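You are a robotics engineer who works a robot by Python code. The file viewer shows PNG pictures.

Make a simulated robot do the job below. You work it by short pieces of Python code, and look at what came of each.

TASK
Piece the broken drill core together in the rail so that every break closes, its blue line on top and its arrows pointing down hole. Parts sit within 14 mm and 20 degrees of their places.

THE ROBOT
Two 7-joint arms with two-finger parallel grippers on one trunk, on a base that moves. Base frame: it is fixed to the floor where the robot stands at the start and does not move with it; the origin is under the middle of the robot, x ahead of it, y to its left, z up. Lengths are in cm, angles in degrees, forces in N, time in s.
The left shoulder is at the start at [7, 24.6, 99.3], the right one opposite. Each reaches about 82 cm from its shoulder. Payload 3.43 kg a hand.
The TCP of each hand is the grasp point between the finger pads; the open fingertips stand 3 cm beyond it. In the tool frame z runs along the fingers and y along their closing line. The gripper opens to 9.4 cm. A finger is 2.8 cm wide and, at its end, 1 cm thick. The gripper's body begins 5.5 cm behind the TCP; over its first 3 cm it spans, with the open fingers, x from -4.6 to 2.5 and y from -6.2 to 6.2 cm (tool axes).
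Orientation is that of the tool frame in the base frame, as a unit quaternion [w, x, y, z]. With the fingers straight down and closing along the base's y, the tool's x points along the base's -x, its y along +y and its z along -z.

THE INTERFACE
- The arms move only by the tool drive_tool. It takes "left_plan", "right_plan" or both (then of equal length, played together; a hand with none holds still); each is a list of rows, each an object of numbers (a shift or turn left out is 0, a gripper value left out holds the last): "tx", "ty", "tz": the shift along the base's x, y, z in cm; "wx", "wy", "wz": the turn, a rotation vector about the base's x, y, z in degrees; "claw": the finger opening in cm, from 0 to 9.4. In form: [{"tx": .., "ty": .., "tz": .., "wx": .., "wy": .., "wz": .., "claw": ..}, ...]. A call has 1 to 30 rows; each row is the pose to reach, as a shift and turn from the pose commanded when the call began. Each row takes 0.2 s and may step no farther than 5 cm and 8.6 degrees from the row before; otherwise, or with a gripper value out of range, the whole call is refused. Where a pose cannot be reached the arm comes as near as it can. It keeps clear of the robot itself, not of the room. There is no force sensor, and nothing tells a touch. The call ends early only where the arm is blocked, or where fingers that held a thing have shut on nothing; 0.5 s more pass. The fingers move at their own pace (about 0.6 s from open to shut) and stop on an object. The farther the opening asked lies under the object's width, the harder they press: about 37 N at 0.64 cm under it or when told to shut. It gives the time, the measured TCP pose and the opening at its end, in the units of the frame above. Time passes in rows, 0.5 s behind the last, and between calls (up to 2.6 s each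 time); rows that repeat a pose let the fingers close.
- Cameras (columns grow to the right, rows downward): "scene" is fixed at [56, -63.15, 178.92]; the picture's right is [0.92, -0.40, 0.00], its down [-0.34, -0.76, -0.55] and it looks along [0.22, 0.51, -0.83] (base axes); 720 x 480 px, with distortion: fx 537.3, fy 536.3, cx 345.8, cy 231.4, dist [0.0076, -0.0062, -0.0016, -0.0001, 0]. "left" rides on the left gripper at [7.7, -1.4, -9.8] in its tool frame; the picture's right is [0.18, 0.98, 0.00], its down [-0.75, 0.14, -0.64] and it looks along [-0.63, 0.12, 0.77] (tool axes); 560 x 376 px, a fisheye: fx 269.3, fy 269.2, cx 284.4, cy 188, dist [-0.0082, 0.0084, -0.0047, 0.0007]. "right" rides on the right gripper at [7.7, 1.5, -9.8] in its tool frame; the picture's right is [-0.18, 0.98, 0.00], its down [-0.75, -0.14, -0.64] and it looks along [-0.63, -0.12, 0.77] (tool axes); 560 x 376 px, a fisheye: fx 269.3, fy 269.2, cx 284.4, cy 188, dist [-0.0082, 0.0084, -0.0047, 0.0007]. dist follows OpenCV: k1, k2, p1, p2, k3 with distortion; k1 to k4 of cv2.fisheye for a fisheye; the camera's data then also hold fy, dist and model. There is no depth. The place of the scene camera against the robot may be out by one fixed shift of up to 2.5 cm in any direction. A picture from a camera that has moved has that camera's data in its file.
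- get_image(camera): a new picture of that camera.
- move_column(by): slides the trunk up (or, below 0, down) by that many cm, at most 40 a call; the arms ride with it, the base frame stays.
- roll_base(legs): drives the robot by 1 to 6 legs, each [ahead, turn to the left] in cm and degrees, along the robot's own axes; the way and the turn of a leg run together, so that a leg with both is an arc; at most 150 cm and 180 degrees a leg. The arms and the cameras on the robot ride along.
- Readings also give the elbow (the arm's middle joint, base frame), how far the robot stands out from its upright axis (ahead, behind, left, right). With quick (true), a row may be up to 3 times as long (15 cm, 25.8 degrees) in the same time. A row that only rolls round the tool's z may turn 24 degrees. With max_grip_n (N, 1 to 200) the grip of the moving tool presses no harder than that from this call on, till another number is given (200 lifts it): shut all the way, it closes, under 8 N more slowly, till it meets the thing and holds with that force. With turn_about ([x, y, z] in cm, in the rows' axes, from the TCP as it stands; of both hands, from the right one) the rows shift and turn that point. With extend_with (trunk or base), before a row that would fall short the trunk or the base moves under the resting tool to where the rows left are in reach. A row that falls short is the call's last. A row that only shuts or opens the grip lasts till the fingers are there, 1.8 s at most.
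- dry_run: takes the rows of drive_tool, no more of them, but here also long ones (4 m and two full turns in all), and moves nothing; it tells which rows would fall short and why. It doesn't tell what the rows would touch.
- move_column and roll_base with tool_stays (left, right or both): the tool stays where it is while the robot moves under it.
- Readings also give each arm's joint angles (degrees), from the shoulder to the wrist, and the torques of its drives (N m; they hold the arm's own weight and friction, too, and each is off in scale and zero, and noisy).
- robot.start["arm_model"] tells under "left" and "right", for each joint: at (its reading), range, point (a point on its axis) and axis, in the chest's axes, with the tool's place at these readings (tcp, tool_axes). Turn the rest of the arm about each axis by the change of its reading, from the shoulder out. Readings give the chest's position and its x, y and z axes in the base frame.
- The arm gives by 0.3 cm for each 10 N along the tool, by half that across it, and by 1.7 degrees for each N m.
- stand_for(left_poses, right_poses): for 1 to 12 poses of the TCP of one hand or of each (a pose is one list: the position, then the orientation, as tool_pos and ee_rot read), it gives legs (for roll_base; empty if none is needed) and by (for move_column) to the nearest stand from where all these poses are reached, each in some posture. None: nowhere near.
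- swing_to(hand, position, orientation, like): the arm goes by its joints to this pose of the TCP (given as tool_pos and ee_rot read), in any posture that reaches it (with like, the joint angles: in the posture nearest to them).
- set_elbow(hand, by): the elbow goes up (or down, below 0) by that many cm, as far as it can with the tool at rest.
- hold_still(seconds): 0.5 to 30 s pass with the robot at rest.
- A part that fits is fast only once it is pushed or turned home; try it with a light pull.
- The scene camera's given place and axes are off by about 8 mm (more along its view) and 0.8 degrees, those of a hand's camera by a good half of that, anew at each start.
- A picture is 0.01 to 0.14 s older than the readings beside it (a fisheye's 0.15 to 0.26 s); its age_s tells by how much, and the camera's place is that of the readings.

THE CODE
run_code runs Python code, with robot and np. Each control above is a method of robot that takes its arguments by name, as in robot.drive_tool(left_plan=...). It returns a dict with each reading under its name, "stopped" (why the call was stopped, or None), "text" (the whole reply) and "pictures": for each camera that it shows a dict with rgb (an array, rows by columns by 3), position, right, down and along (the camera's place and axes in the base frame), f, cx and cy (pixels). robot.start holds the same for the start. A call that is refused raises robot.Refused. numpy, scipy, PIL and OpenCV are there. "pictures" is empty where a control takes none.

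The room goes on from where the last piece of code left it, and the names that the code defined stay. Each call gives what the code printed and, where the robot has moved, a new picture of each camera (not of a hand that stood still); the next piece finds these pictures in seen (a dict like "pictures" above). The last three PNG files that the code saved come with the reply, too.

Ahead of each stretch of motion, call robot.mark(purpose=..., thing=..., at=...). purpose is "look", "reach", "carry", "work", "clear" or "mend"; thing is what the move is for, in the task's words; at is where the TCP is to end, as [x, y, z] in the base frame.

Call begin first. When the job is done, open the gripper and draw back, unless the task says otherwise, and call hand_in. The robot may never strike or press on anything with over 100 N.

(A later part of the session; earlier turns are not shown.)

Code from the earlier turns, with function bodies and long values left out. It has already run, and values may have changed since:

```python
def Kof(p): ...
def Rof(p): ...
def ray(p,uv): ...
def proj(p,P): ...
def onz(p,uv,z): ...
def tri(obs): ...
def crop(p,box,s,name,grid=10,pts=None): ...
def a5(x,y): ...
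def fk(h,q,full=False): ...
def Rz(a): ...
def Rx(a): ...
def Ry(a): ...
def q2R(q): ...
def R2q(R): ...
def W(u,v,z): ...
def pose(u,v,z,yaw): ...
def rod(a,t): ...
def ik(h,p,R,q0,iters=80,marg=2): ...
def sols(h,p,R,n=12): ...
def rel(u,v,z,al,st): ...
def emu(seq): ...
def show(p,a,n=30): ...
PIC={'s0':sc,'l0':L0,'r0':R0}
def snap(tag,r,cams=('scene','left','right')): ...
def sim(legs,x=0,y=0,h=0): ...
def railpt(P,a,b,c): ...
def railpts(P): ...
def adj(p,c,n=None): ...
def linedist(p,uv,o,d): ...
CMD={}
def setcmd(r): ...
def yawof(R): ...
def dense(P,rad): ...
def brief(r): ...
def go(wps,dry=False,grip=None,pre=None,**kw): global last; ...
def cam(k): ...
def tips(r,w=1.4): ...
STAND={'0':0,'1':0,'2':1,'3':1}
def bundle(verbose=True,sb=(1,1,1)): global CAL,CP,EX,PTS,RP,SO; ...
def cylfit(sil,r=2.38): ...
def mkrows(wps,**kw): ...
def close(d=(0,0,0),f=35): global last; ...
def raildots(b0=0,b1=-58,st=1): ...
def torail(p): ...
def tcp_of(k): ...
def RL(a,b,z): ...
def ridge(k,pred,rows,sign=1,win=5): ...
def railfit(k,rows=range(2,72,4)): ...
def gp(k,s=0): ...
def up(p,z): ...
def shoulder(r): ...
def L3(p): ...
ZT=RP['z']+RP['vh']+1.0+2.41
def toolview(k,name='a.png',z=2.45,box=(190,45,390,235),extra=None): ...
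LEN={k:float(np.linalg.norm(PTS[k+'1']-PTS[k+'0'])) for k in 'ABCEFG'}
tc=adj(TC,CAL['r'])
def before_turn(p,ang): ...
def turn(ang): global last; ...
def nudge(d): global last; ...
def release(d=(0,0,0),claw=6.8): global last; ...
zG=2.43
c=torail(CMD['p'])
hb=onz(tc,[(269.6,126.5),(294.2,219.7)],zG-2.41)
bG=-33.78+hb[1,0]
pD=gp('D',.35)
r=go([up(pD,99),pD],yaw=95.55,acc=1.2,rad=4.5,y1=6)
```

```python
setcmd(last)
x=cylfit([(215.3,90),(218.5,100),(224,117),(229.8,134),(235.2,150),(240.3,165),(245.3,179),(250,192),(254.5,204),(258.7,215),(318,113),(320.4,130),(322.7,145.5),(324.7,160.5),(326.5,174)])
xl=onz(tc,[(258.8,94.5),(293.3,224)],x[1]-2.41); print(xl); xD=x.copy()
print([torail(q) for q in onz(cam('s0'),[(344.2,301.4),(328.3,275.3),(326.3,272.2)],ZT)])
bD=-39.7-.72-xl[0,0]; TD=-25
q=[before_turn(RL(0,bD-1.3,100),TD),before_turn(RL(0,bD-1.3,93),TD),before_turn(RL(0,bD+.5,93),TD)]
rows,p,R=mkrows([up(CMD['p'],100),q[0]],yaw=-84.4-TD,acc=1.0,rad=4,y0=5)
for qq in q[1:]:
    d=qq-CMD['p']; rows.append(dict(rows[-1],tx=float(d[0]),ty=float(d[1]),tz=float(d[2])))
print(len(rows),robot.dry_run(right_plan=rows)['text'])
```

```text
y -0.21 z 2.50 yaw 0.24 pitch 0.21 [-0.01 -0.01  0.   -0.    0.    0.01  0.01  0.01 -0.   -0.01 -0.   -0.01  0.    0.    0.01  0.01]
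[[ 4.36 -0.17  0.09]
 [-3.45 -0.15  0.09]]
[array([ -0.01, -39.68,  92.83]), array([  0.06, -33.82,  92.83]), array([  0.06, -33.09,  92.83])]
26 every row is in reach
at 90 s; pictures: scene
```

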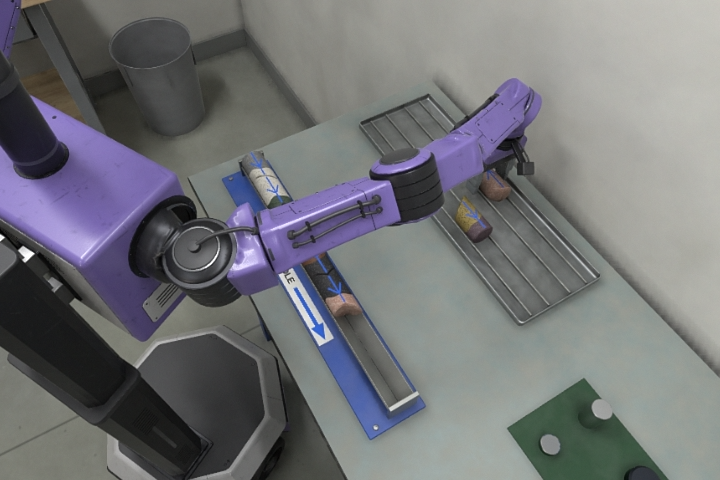

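```python
r=close(np.array([.12,.01,-.07])); zD=2.43
assert 4.4<r['right_finger_gap']<4.9
robot.mark(purpose='carry',thing='pink-yellow core piece',at=L3(RL(0,bD,92.9)))
r=go([up(CMD['p'],100),q[0]],yaw=-84.4-TD,acc=1.0,rad=4,y0=5)
assert r['right_tool_pos'][2]>99.3
r=turn(TD); setcmd(r)
snap('31',r,('scene','right')); STAND['31']=6
toolview('r31',extra=raildots(),box=(170,0,390,235))
```

```text
t 90.7 stopped None pos [112.91, -9.47, 90.92] cmd [112.88  -9.37  90.81] yaw 95.51 tilt [-0.17  0.15] gap 4.7 
  q [100.6, 39.5, 47.5, 42.2, -31.1, -87.6, -41.0] tq [19.01, -1.27, 5.22, -3.98, 0.06, -0.1, -0.05] elbow [83.34, -23.04, 117.66] chest [34.74, -6.31, 115.5]
t 96.9 stopped None pos [80.8, -13.04, 99.72] cmd [ 80.6  -13.02 100.  ] yaw -59.23 tilt [-0.04  0.16] gap 4.7 
  q [169.4, -15.7, -19.2, 137.5, 41.0, -47.7, 66.7] tq [9.48, -0.19, -1.88, -5.94, 0.06, -0.09, 0.0] elbow [56.96, -12.49, 141.92] chest [34.69, -6.28, 115.31]
turned -24.62379957698199 [34.6, -6.19, 9.7]
t 99.0 stopped None pos [73.83, -31.74, 99.83] cmd [ 73.67 -31.66 100.  ] yaw -84.16 tilt [-0.16 -0.01] gap 4.7 
  q [169.4, -15.9, -19.2, 137.6, 41.1, -47.8, 67.1] tq [9.76, 0.36, -1.94, -5.87, 0.04, 0.01, -0.07] elbow [52.49, -21.14, 142.43] chest [34.75, -6.4, 115.24]
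at 99 s; pictures: scene, right, left, a.png
```

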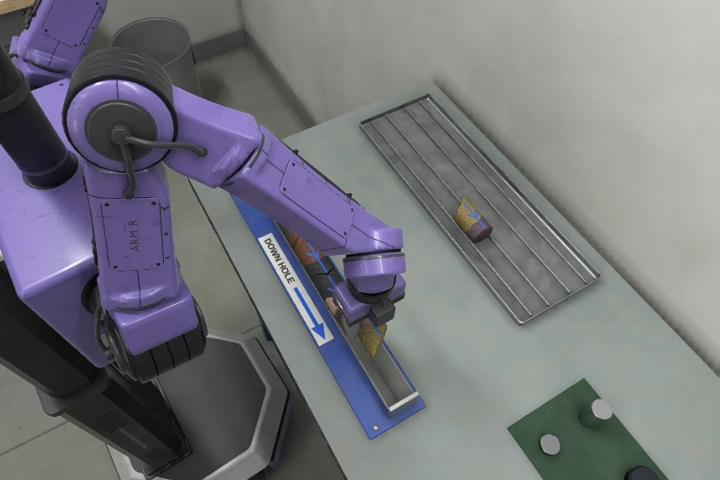

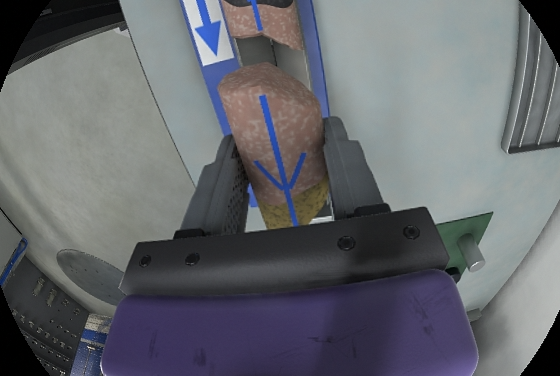

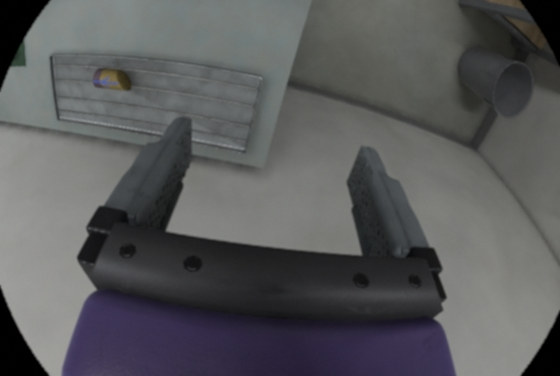

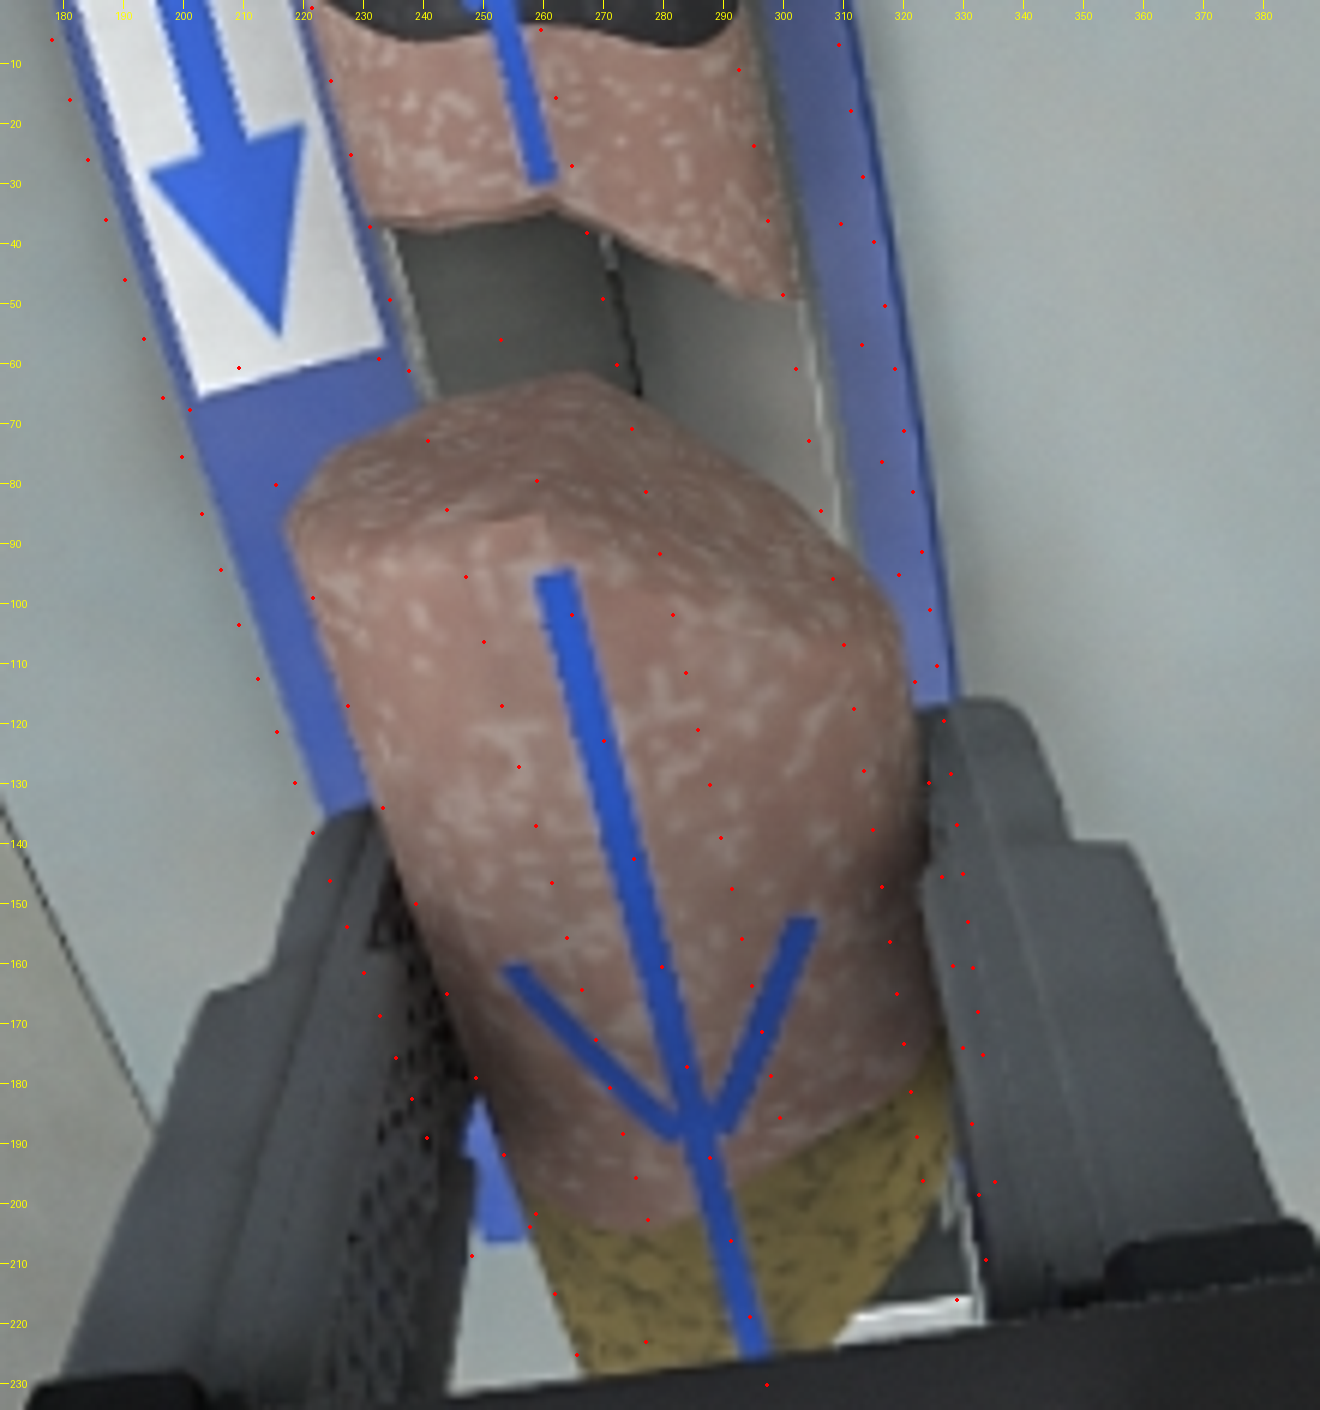

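```python
zt=last['right_tool_pos'][2]
e=onz(tc,[(260,30.3),(253.3,5)],zt-ZT); vb=onz(tc,[(274.5,58)],zt-RP['z']-RP['vb']); ve=onz(tc,[(238.3,54),(304.7,59)],zt-RP['z']-RP['vh']); hb=onz(tc,[(261.4,94.7),(295.5,224)],zD-2.41); print(e,vb,ve,hb,onz(tc,[(202.3,66),(233.6,57)],zt-RP['z']))
dy=ve[:,1].mean()+.07; sl=e[0,0]-hb[0,0]-.72+.25; dz=zt-(ZT+zD-2.41)-.05; print(dy,sl,dz)
assert 1<sl<2.2 and abs(dy)<.5
c=torail(CMD['p'])
r=go([RL(c[0]+dy,c[1],c[2]-dz+.1),RL(c[0]+dy,c[1]+sl,c[2]-dz)],yaw=-84.4,v=1.8,rad=.6,acc=.45,y1=2)
snap('32',r,('scene','right')); STAND['32']=6
toolview('r32',box=(170,0,390,235))
```

```text
[[ 6.33 -0.28  7.  ]
 [ 8.04 -0.31  7.  ]] [[ 3.17 -0.26 12.68]] [[ 4.59 -2.7  10.41]
 [ 3.12  2.17 10.41]] [[ 4.35 -0.06  0.02]
 [-3.4  -0.01  0.02]] [[ 3.87 -6.92 13.66]
 [ 3.91 -3.86 13.66]]
-0.1918383639426216 1.5096105859911686 6.928893461509699
t 101.2 stopped None pos [73.42, -30.38, 93.04] cmd [ 73.49 -30.26  92.9 ] yaw -84.25 tilt [ 0.01 -0.16] gap 4.7 
  q [158.6, -10.8, -14.3, 138.6, 42.6, -31.0, 60.5] tq [9.97, 1.1, 0.46, -3.75, 0.36, -0.51, -0.06] elbow [57.89, -22.52, 140.71] chest [34.65, -6.35, 115.26]
at 101 s; pictures: scene, right, a.png
```

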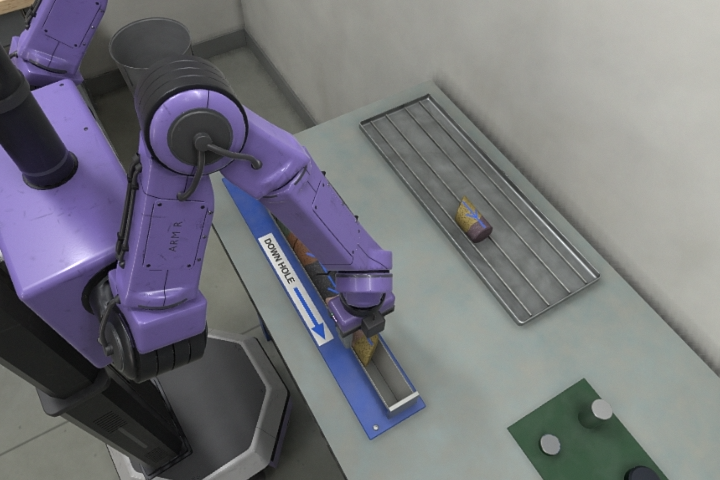

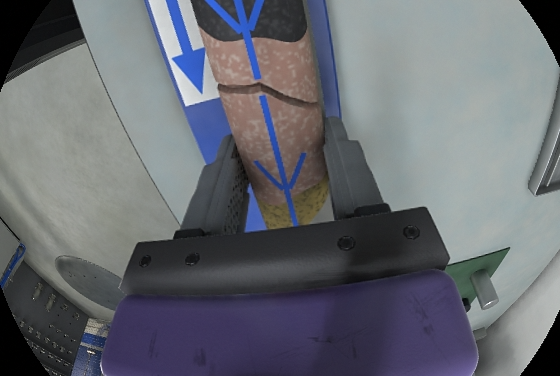

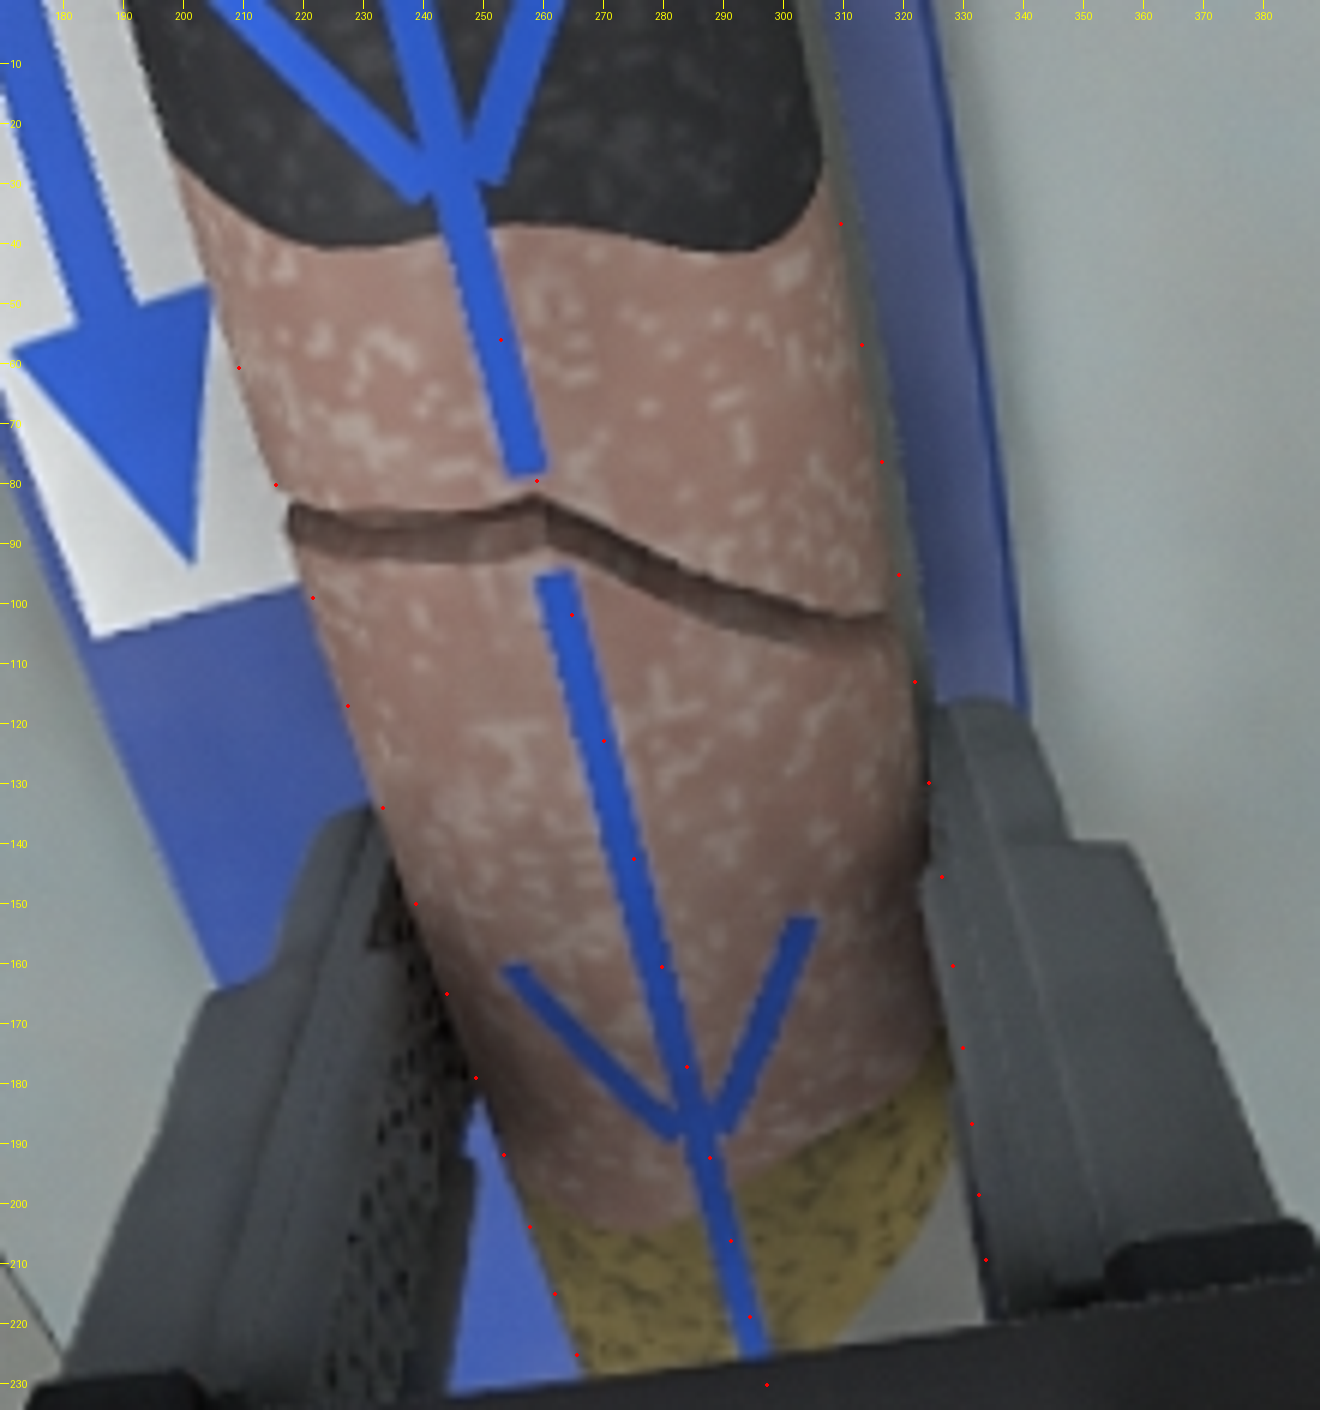

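```python
robot.mark(purpose='clear',thing='pink-yellow core piece',at=L3(up(CMD['p'],100)))
r=release()
snap('33',r,('scene','right')); STAND['33']=6
toolview('r33','b.png',box=(170,0,390,235))
pE=gp('E',.2); print(pE,np.linalg.norm(pE+[0,0,19]-shoulder(last)))
robot.mark(purpose='reach',thing='yellow-purple core piece',at=L3(pE))
r=go([up(CMD['p'],100),up(pE,99),pE],yaw=-84.45,acc=1.2,rad=4.5)
snap('34',r,('scene','right')); STAND['34']=6
toolview('r34',box=(190,15,390,235))
crop(PIC['s34'],(300,260,440,440),7,'c.png',10)
```

```text
t 102.1 stopped None pos [73.5, -30.2, 93.03] cmd [ 73.49 -30.26  92.9 ] yaw -84.25 tilt [ 0.01 -0.16] gap 6.79 
  q [158.3, -10.7, -14.0, 138.6, 42.7, -30.7, 60.5] tq [9.76, 0.47, -1.23, -3.76, -0.02, -0.06, -0.05] elbow [58.03, -22.53, 140.86] chest [34.67, -6.22, 115.22]
[104.25 -17.52  90.7 ] 59.95155773978396
t 105.5 stopped None pos [104.19, -17.59, 90.78] cmd [104.25 -17.52  90.7 ] yaw -84.49 tilt [ 0.25 -0.07] gap 6.79 
  q [108.6, -7.2, -11.7, 45.5, 36.0, -75.6, 111.8] tq [21.74, 0.11, -0.57, -6.86, -0.02, 0.06, -0.07] elbow [72.96, -21.69, 121.75] chest [34.66, -6.18, 115.19]
at 105 s; pictures: scene, right, b.png, a.png, c.png
```

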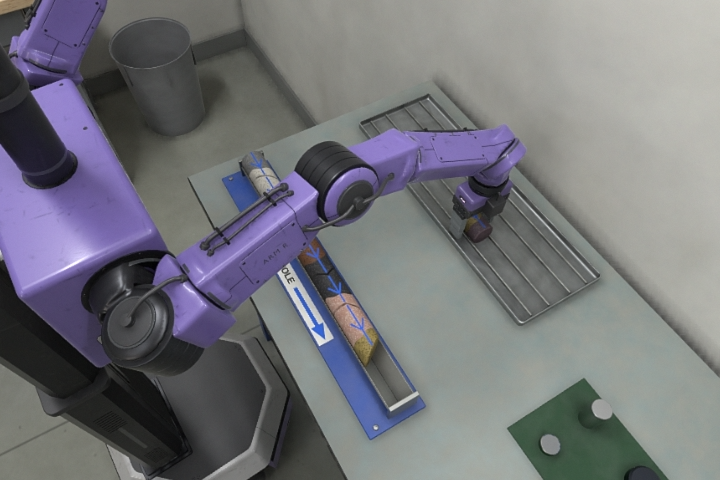

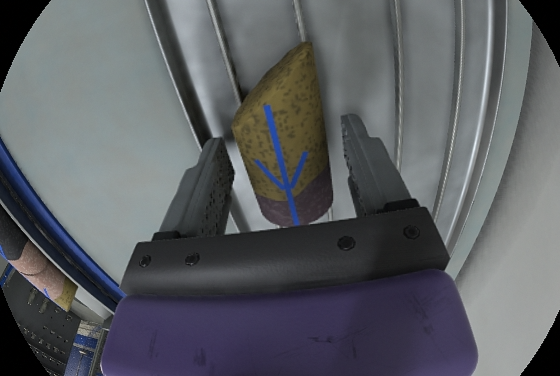

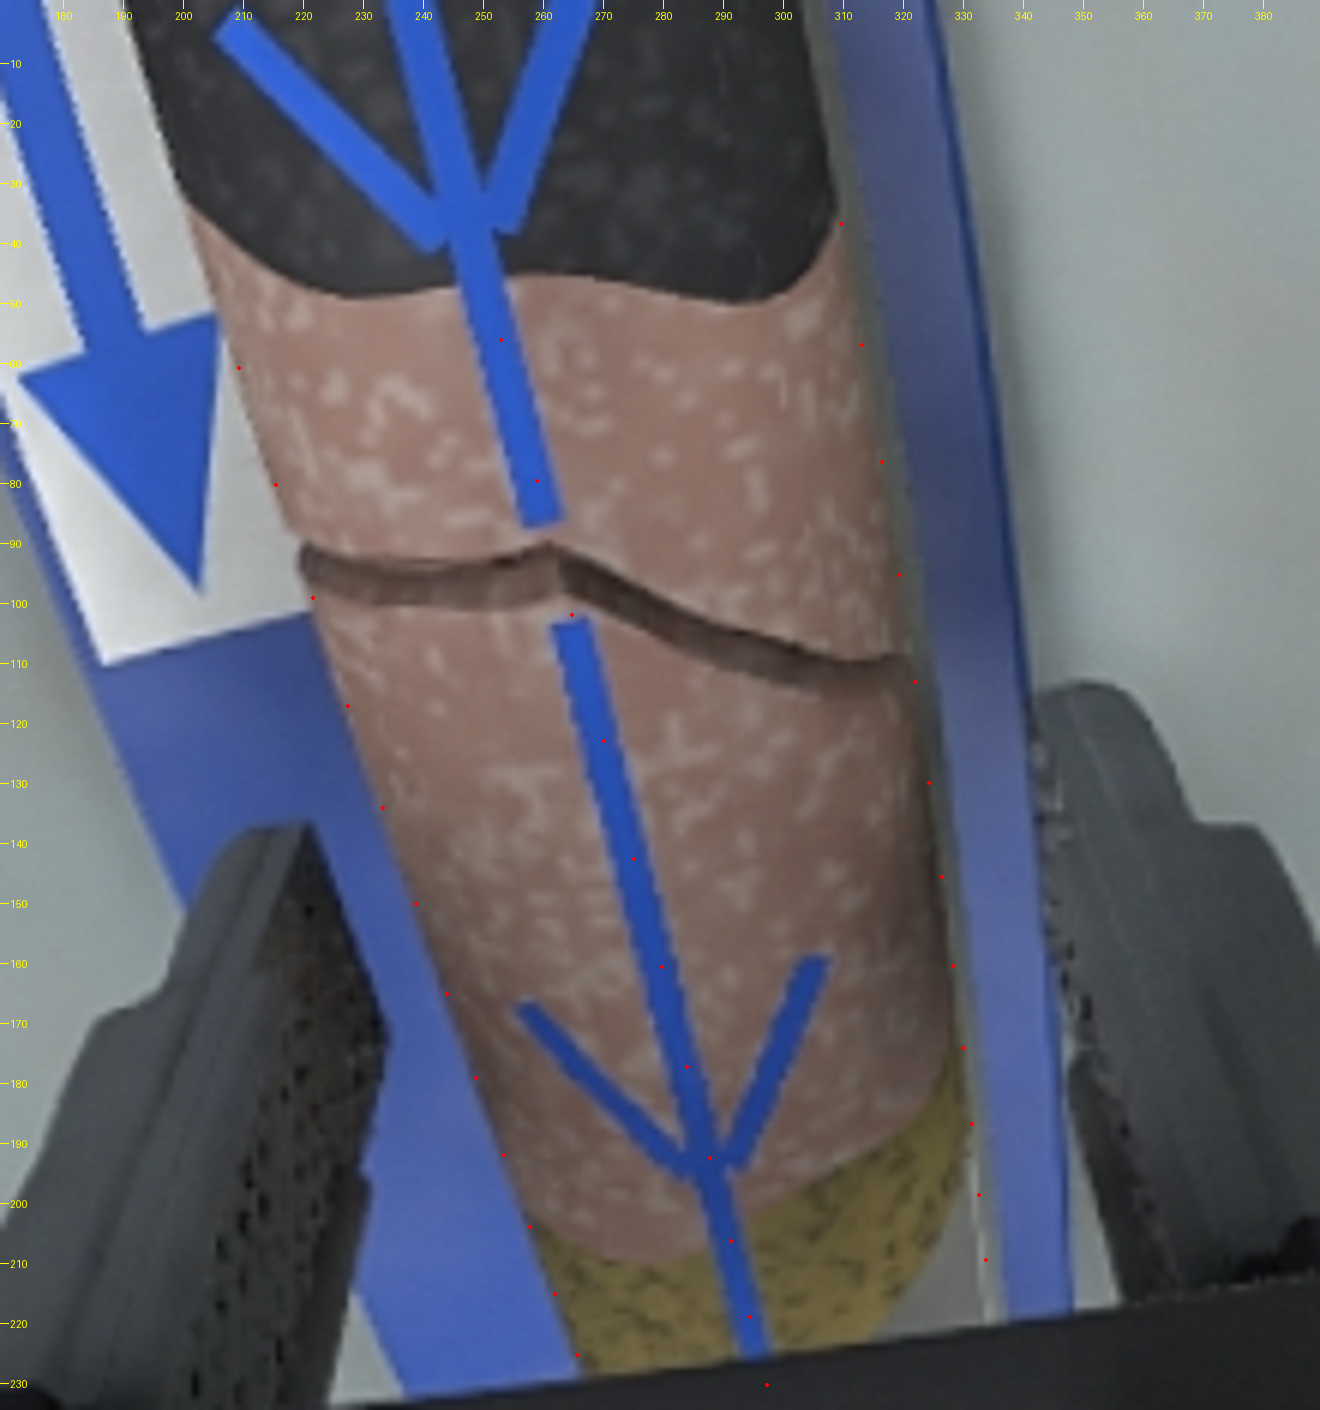

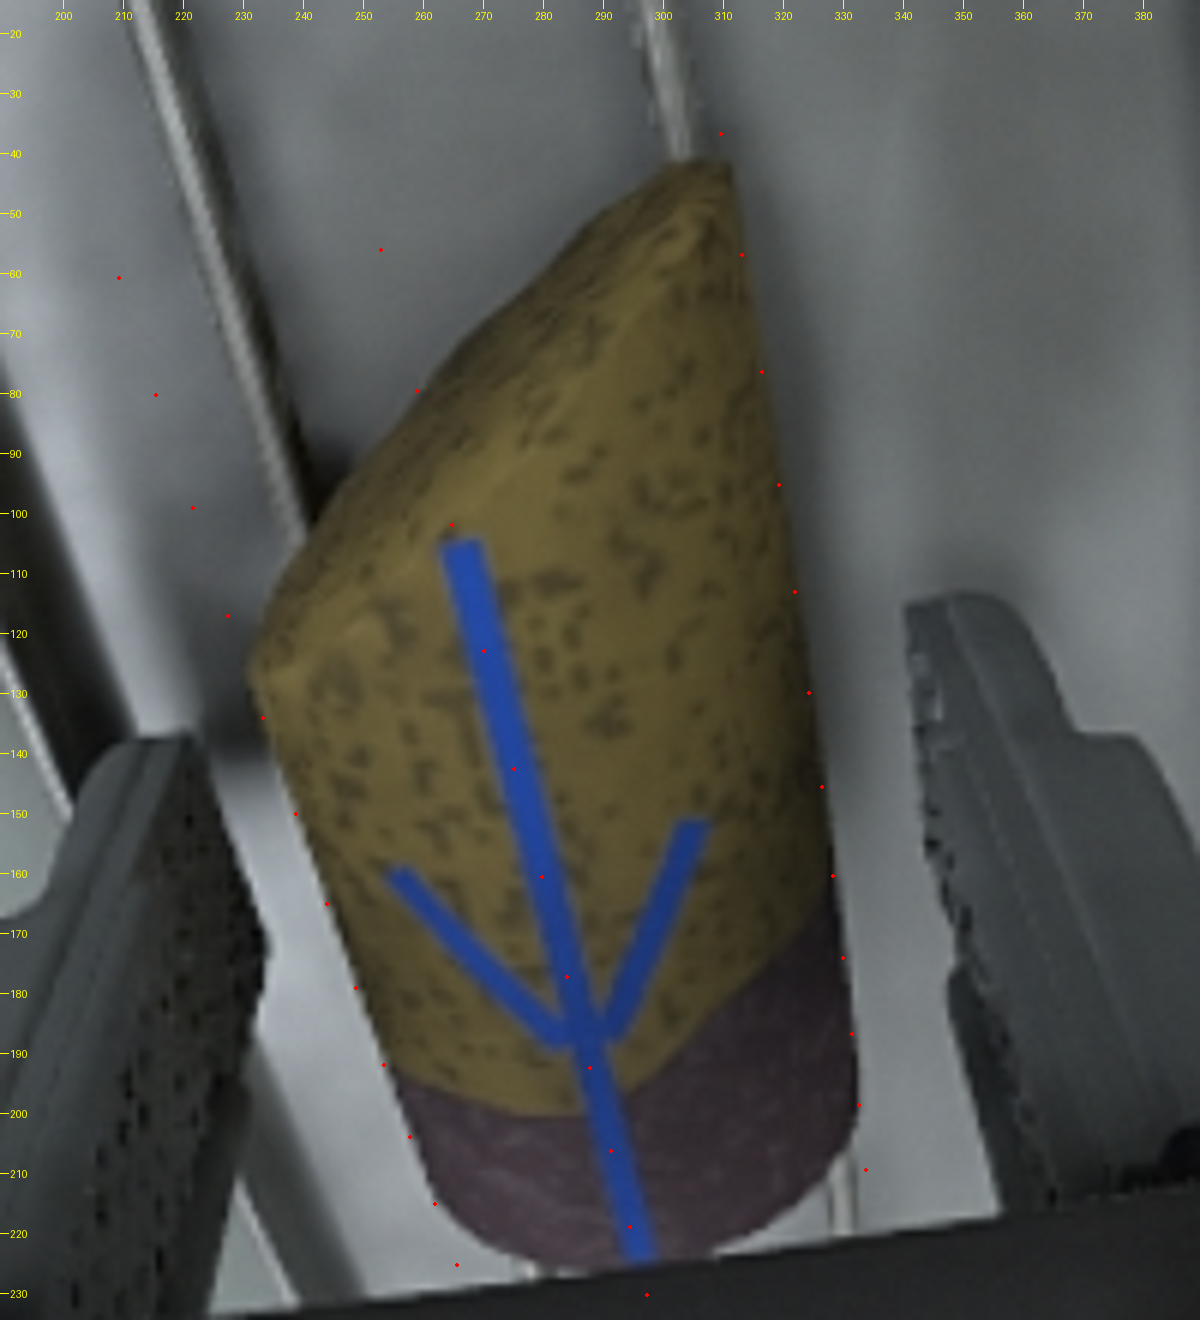

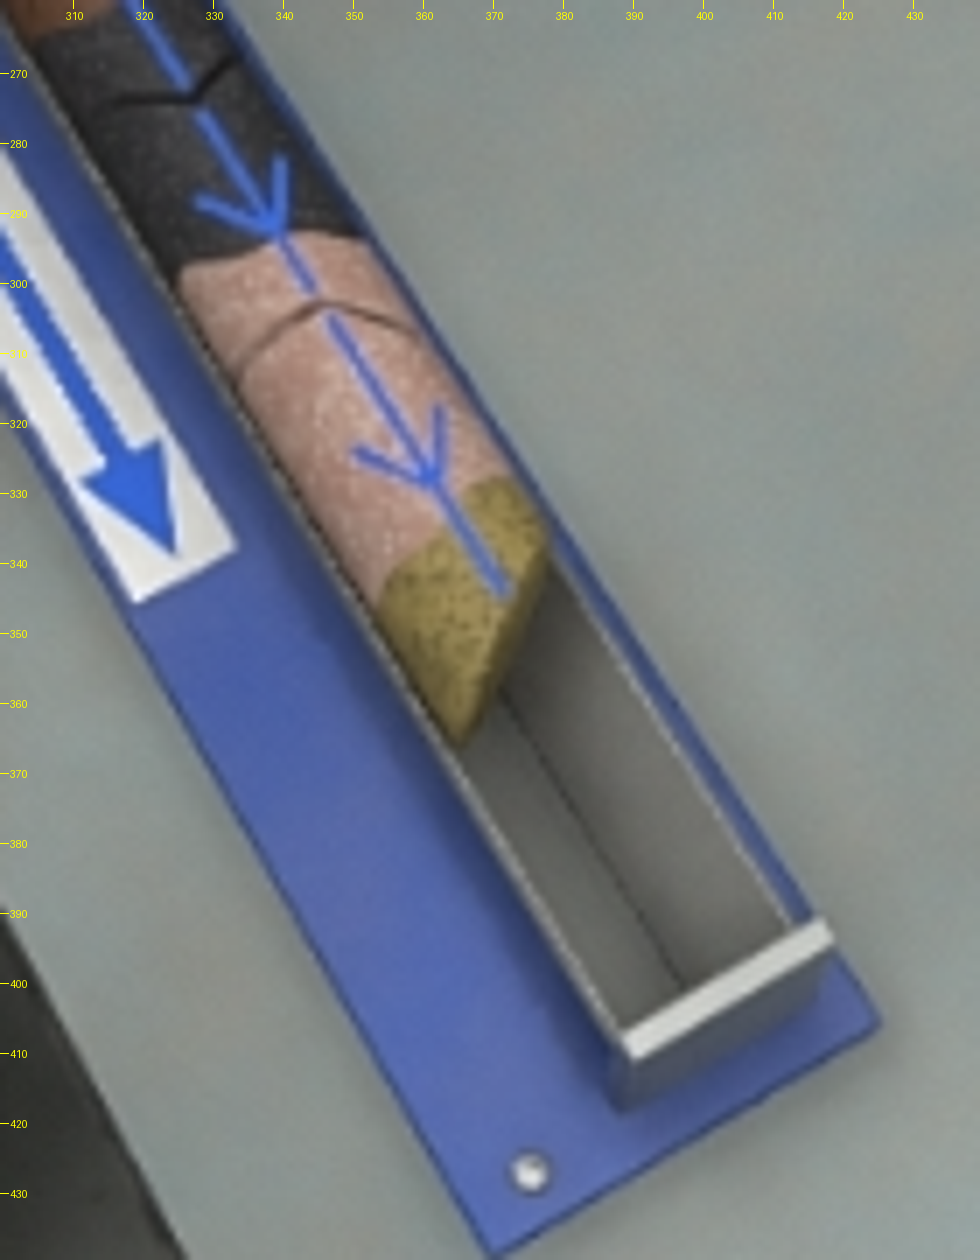

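```python
x=cylfit([(233.3,134),(239,150),(244.3,165),(249.2,179),(253.8,192),(258.2,204),(313.3,57),(316.4,76.5),(319.2,95),(321.9,113),(324.3,130),(328.4,160.5),(331.8,187)])
xl=onz(tc,[(266,104.4),(296.3,224.5)],x[1]-2.41); print(xl)
eD=torail(onz(cam('s0'),[(371.5,345)],ZT)[0]); print(eD)
bE=eD[1]-.72-xl[0,0]; slack=RP['L']+bE+(xl[0,0]-LEN['E']-.2); print(bE,slack)
assert slack>1.0
r=close(np.array([x[0]+.08,.01,-(x[1]-2.43)])); zE=2.43
assert 4.4<r['right_finger_gap']<4.9
robot.mark(purpose='carry',thing='yellow-purple core piece',at=L3(RL(0,bE,92.9)))
r=go([up(CMD['p'],100),RL(0,bE-slack/2,100),RL(0,bE-slack/2,98.6)],yaw=-84.4,acc=1.0,rad=4)
snap('35',r,('scene','right')); STAND['35']=6
toolview('r35',extra=raildots(),box=(170,0,390,235))
```

```text
y 0.01 z 2.48 yaw -0.12 pitch -0.04 [ 0.01 -0.   -0.01 -0.    0.    0.    0.01  0.   -0.   -0.01 -0.01 -0.    0.01 -0.  ]
[[ 3.87  0.02  0.07]
 [-3.51  0.02  0.07]]
[ -0.03 -48.8   92.83]
-53.394422955011564 1.3595873772497202
t 106.2 stopped None pos [104.24, -17.54, 90.79] cmd [104.34 -17.51  90.65] yaw -84.49 tilt [ 0.17 -0.15] gap 4.67 
  q [108.3, -7.1, -11.7, 44.9, 36.1, -76.0, 112.0] tq [20.43, 0.03, -0.57, -6.24, -0.04, 0.05, 0.0] elbow [72.86, -21.79, 121.15] chest [34.54, -6.29, 115.15]
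t 109.6 stopped None pos [74.21, -39.65, 98.67] cmd [ 74.25 -39.73  98.6 ] yaw -84.32 tilt [0.24 0.09] gap 4.67 
  q [167.5, 0.0, -30.8, 133.6, 21.6, -41.8, 65.9] tq [9.3, -4.82, -0.08, -5.65, 0.02, 0.05, -0.02] elbow [54.54, -29.39, 143.24] chest [34.7, -6.27, 115.51]
at 110 s; pictures: scene, right, a.png
```

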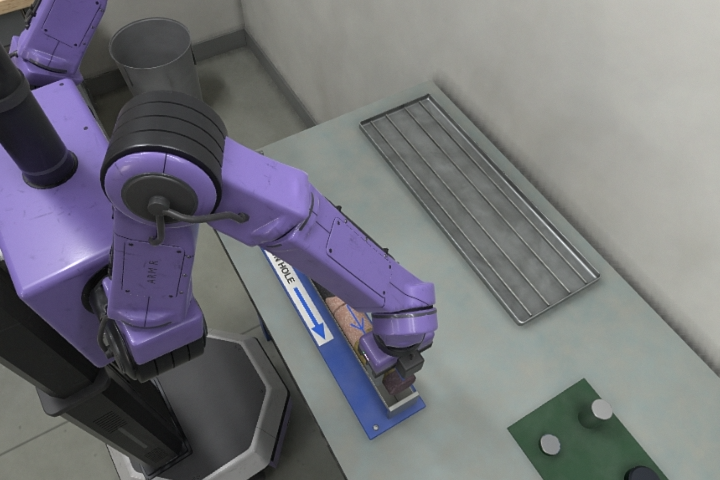

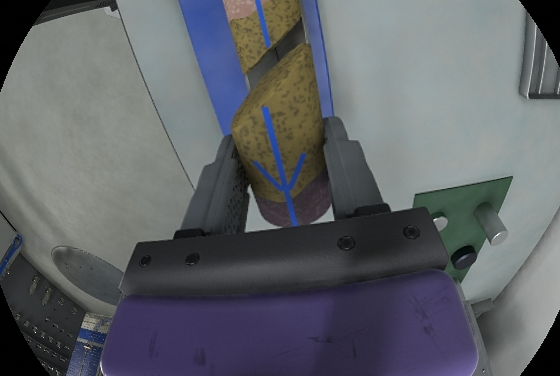

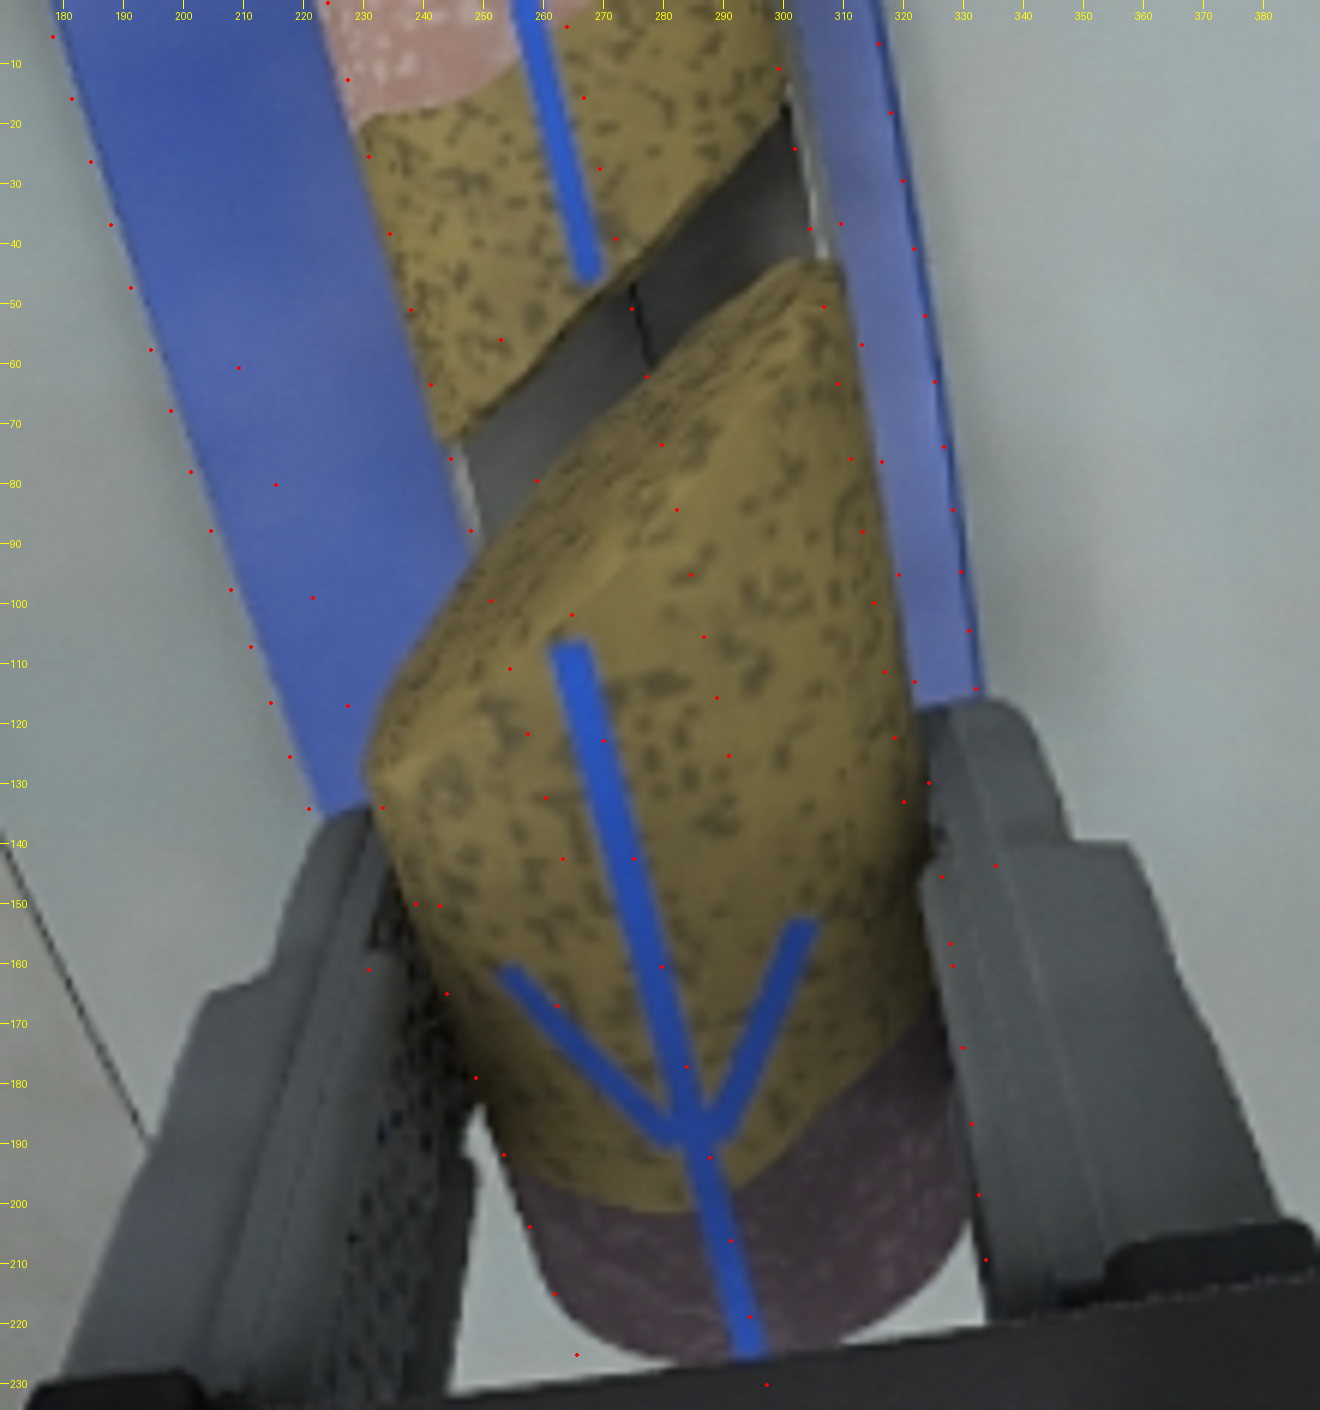

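```python
setcmd(last); zt=last['right_tool_pos'][2]
e=onz(tc,[(268,47),(256.7,1)],zt-ZT); ve=onz(tc,[(247.3,80),(305.4,35)],zt-RP['z']-RP['vh']); hb=onz(tc,[(264,106.5),(294.7,224)],zE-2.41); print(e,ve,hb)
dy=ve[:,1].mean()+.07; gap=e[0,0]-hb[0,0]-.72; dz=zt-(ZT+zE-2.41)-.02; print(dy,gap,dz)
assert .35<gap<1.0 and abs(dy)<.4
c=torail(CMD['p'])
r=go([RL(c[0]+dy,c[1]+gap-.6,c[2]-dz+.08),RL(c[0]+dy,c[1]+gap+.5,c[2]-dz)],v=1.2,rad=.4,acc=.4)
snap('36',r,('scene','right')); STAND['36']=6
toolview('r36',box=(170,0,390,235))
crop(PIC['s36'],(300,280,440,440),7,'c.png',10)
```

```text
[[5.32 0.08 5.84]
 [8.22 0.06 5.84]] [[ 2.63 -2.32  9.25]
 [ 5.16  2.51  9.25]] [[ 3.81 -0.07  0.02]
 [-3.4  -0.06  0.02]]
0.1616639108210997 0.7862921368349791 5.798893461509703
t 111.9 stopped None pos [74.34, -38.75, 93.08] cmd [ 74.24 -38.35  92.87] yaw -84.49 tilt [0. 0.] gap 4.67 
  q [158.3, 4.6, -27.3, 133.7, 20.8, -29.3, 62.4] tq [9.0, -2.83, 4.48, -1.51, 0.93, -1.07, 0.01] elbow [58.92, -30.91, 140.92] chest [34.62, -6.41, 115.21]
at 112 s; pictures: scene, right, a.png, c.png
```

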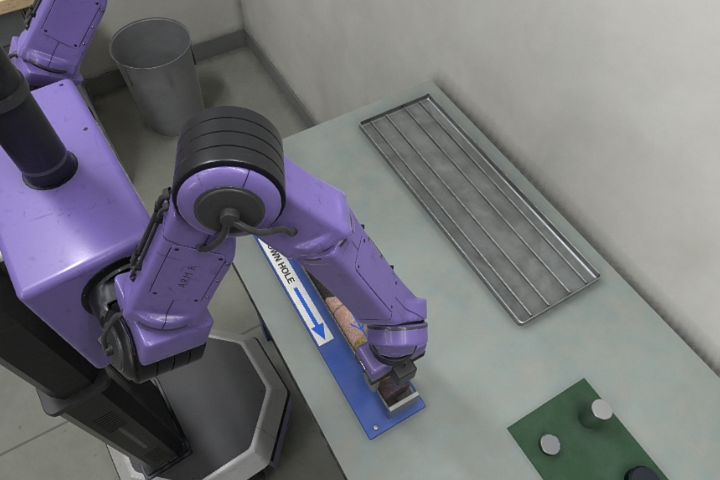

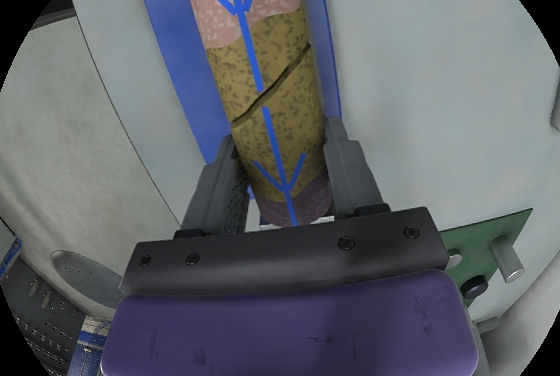

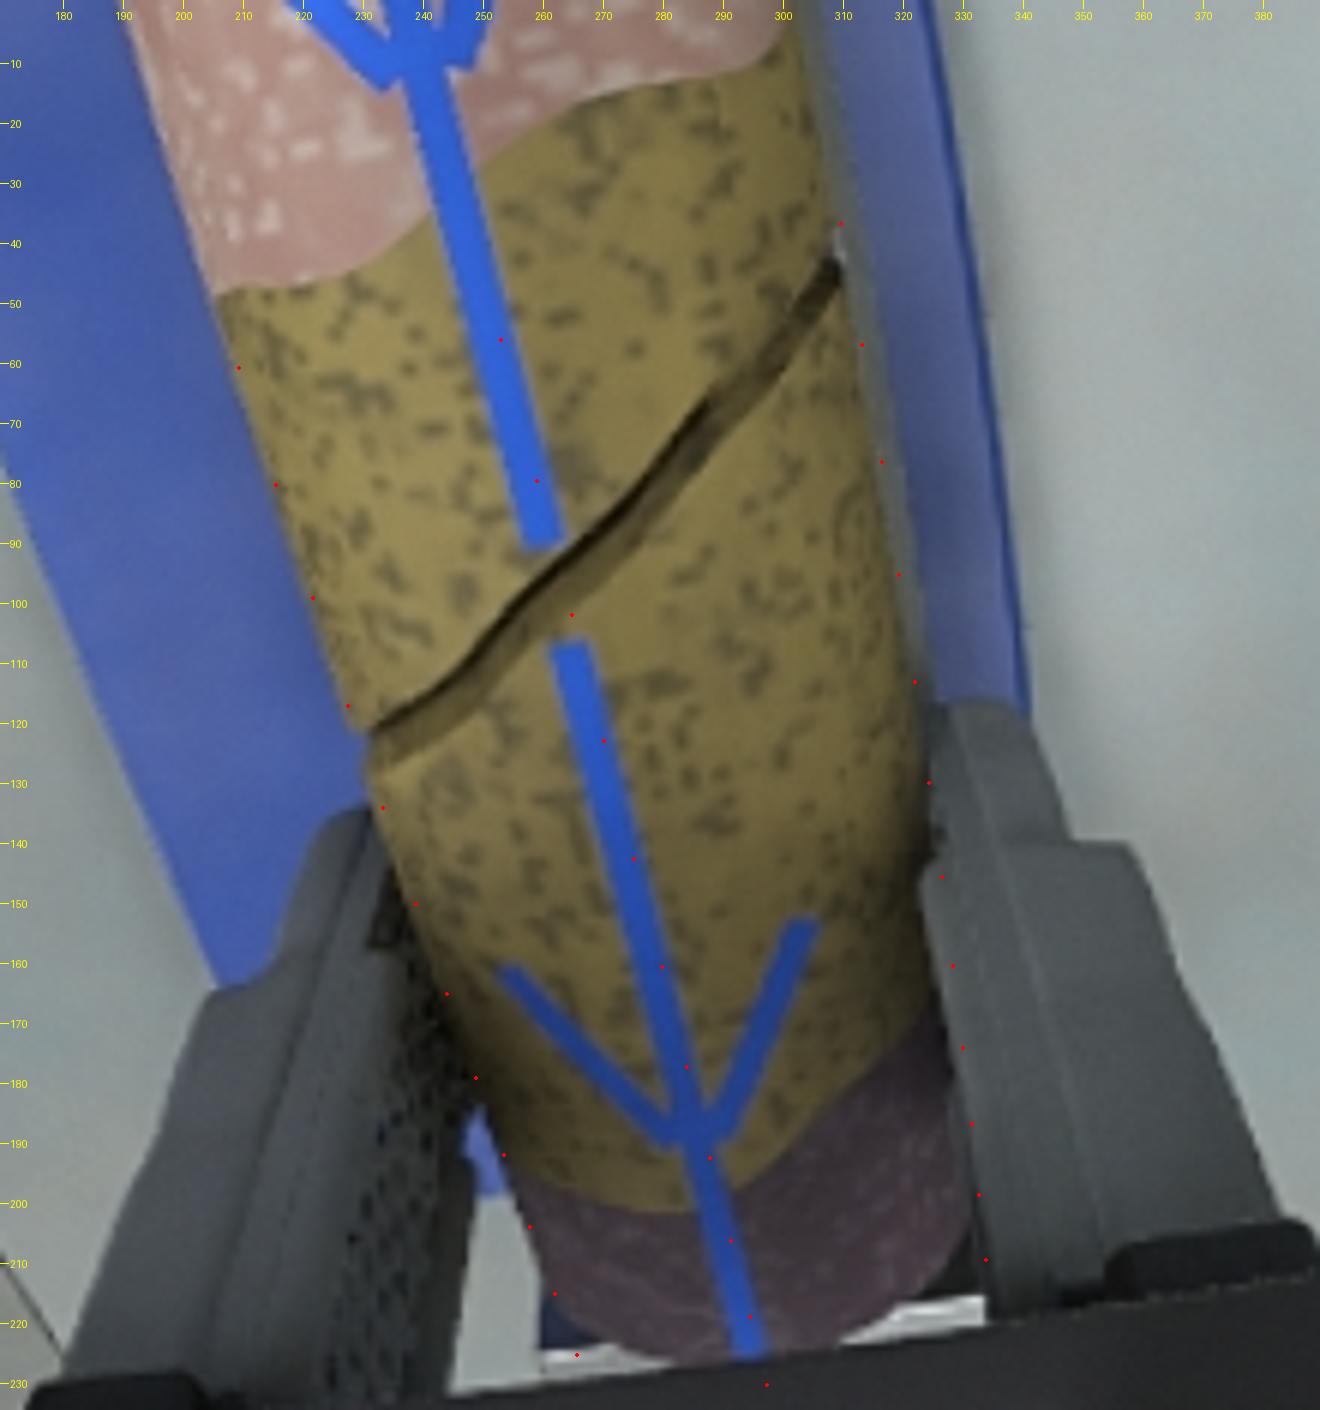

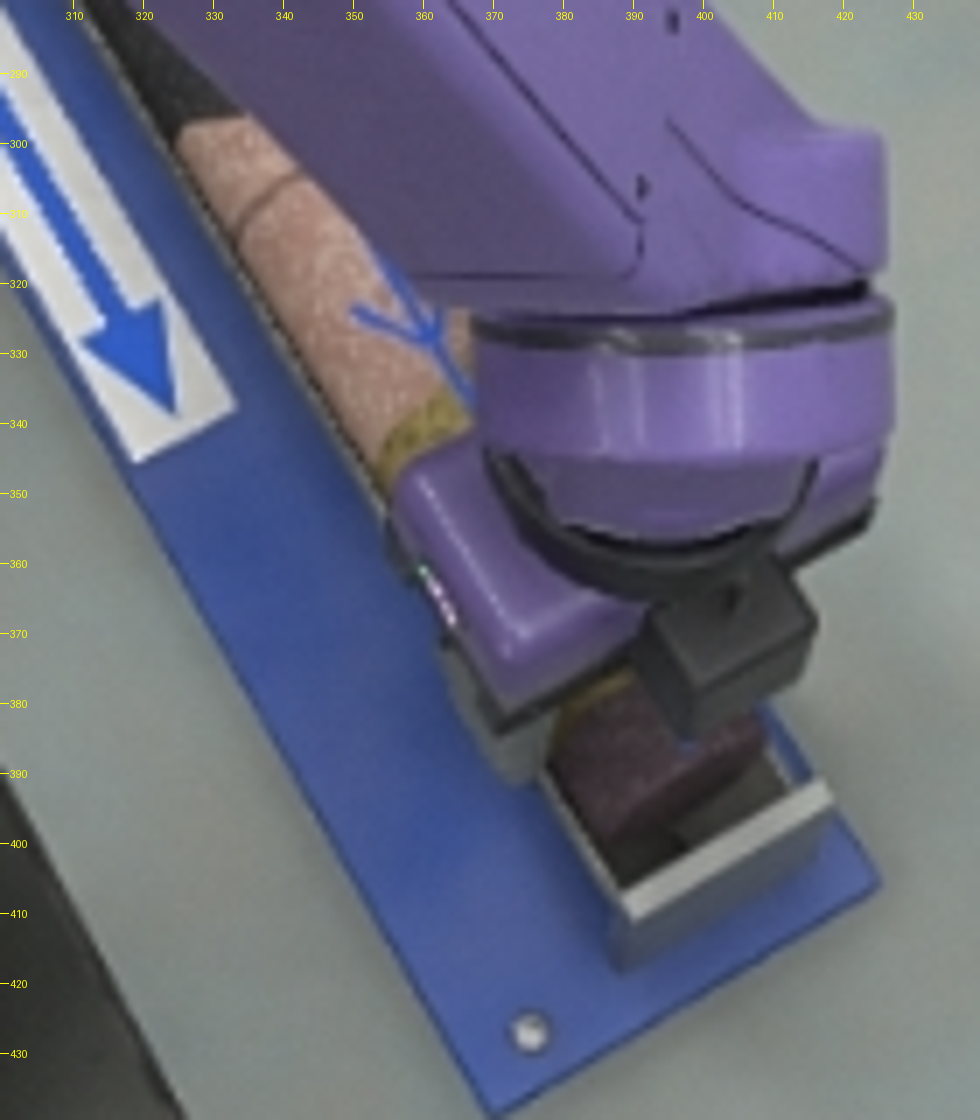

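```python
end=np.array([77,-60,110.])
robot.mark(purpose='clear',thing='drill core',at=L3(end))
r=release((0,-.2,0),claw=7.5)
r=go([up(CMD['p'],103),end],acc=1.2,rad=4,claw=9.4,cwin=(.4,1))
snap('37',r)
crop(PIC['s37'],(215,135,365,295),8,'a.png',10)
crop(PIC['s37'],(285,255,440,425),8,'b.png',10)
```

```text
t 112.8 stopped None pos [74.2, -38.72, 92.76] cmd [ 74.26 -38.55  92.87] yaw -84.41 tilt [0. 0.] gap 7.49 
  q [157.9, 5.0, -27.1, 133.9, 20.8, -28.7, 62.2] tq [10.3, -3.71, -0.15, -3.75, -0.02, 0.05, -0.08] elbow [59.18, -30.97, 140.81] chest [34.6, -6.33, 115.19]
t 115.5 stopped None pos [77.15, -59.95, 109.93] cmd [ 77. -60. 110.] yaw -84.41 tilt [-0.08  0.08] gap 9.41 
  q [154.4, 7.5, -61.8, 96.7, 42.8, -77.8, 47.0] tq [10.24, -8.79, -2.38, -6.82, -0.09, 0.06, -0.07] elbow [60.16, -33.43, 140.18] chest [34.62, -6.29, 115.19]
at 115 s; pictures: scene, right, a.png, b.png
```

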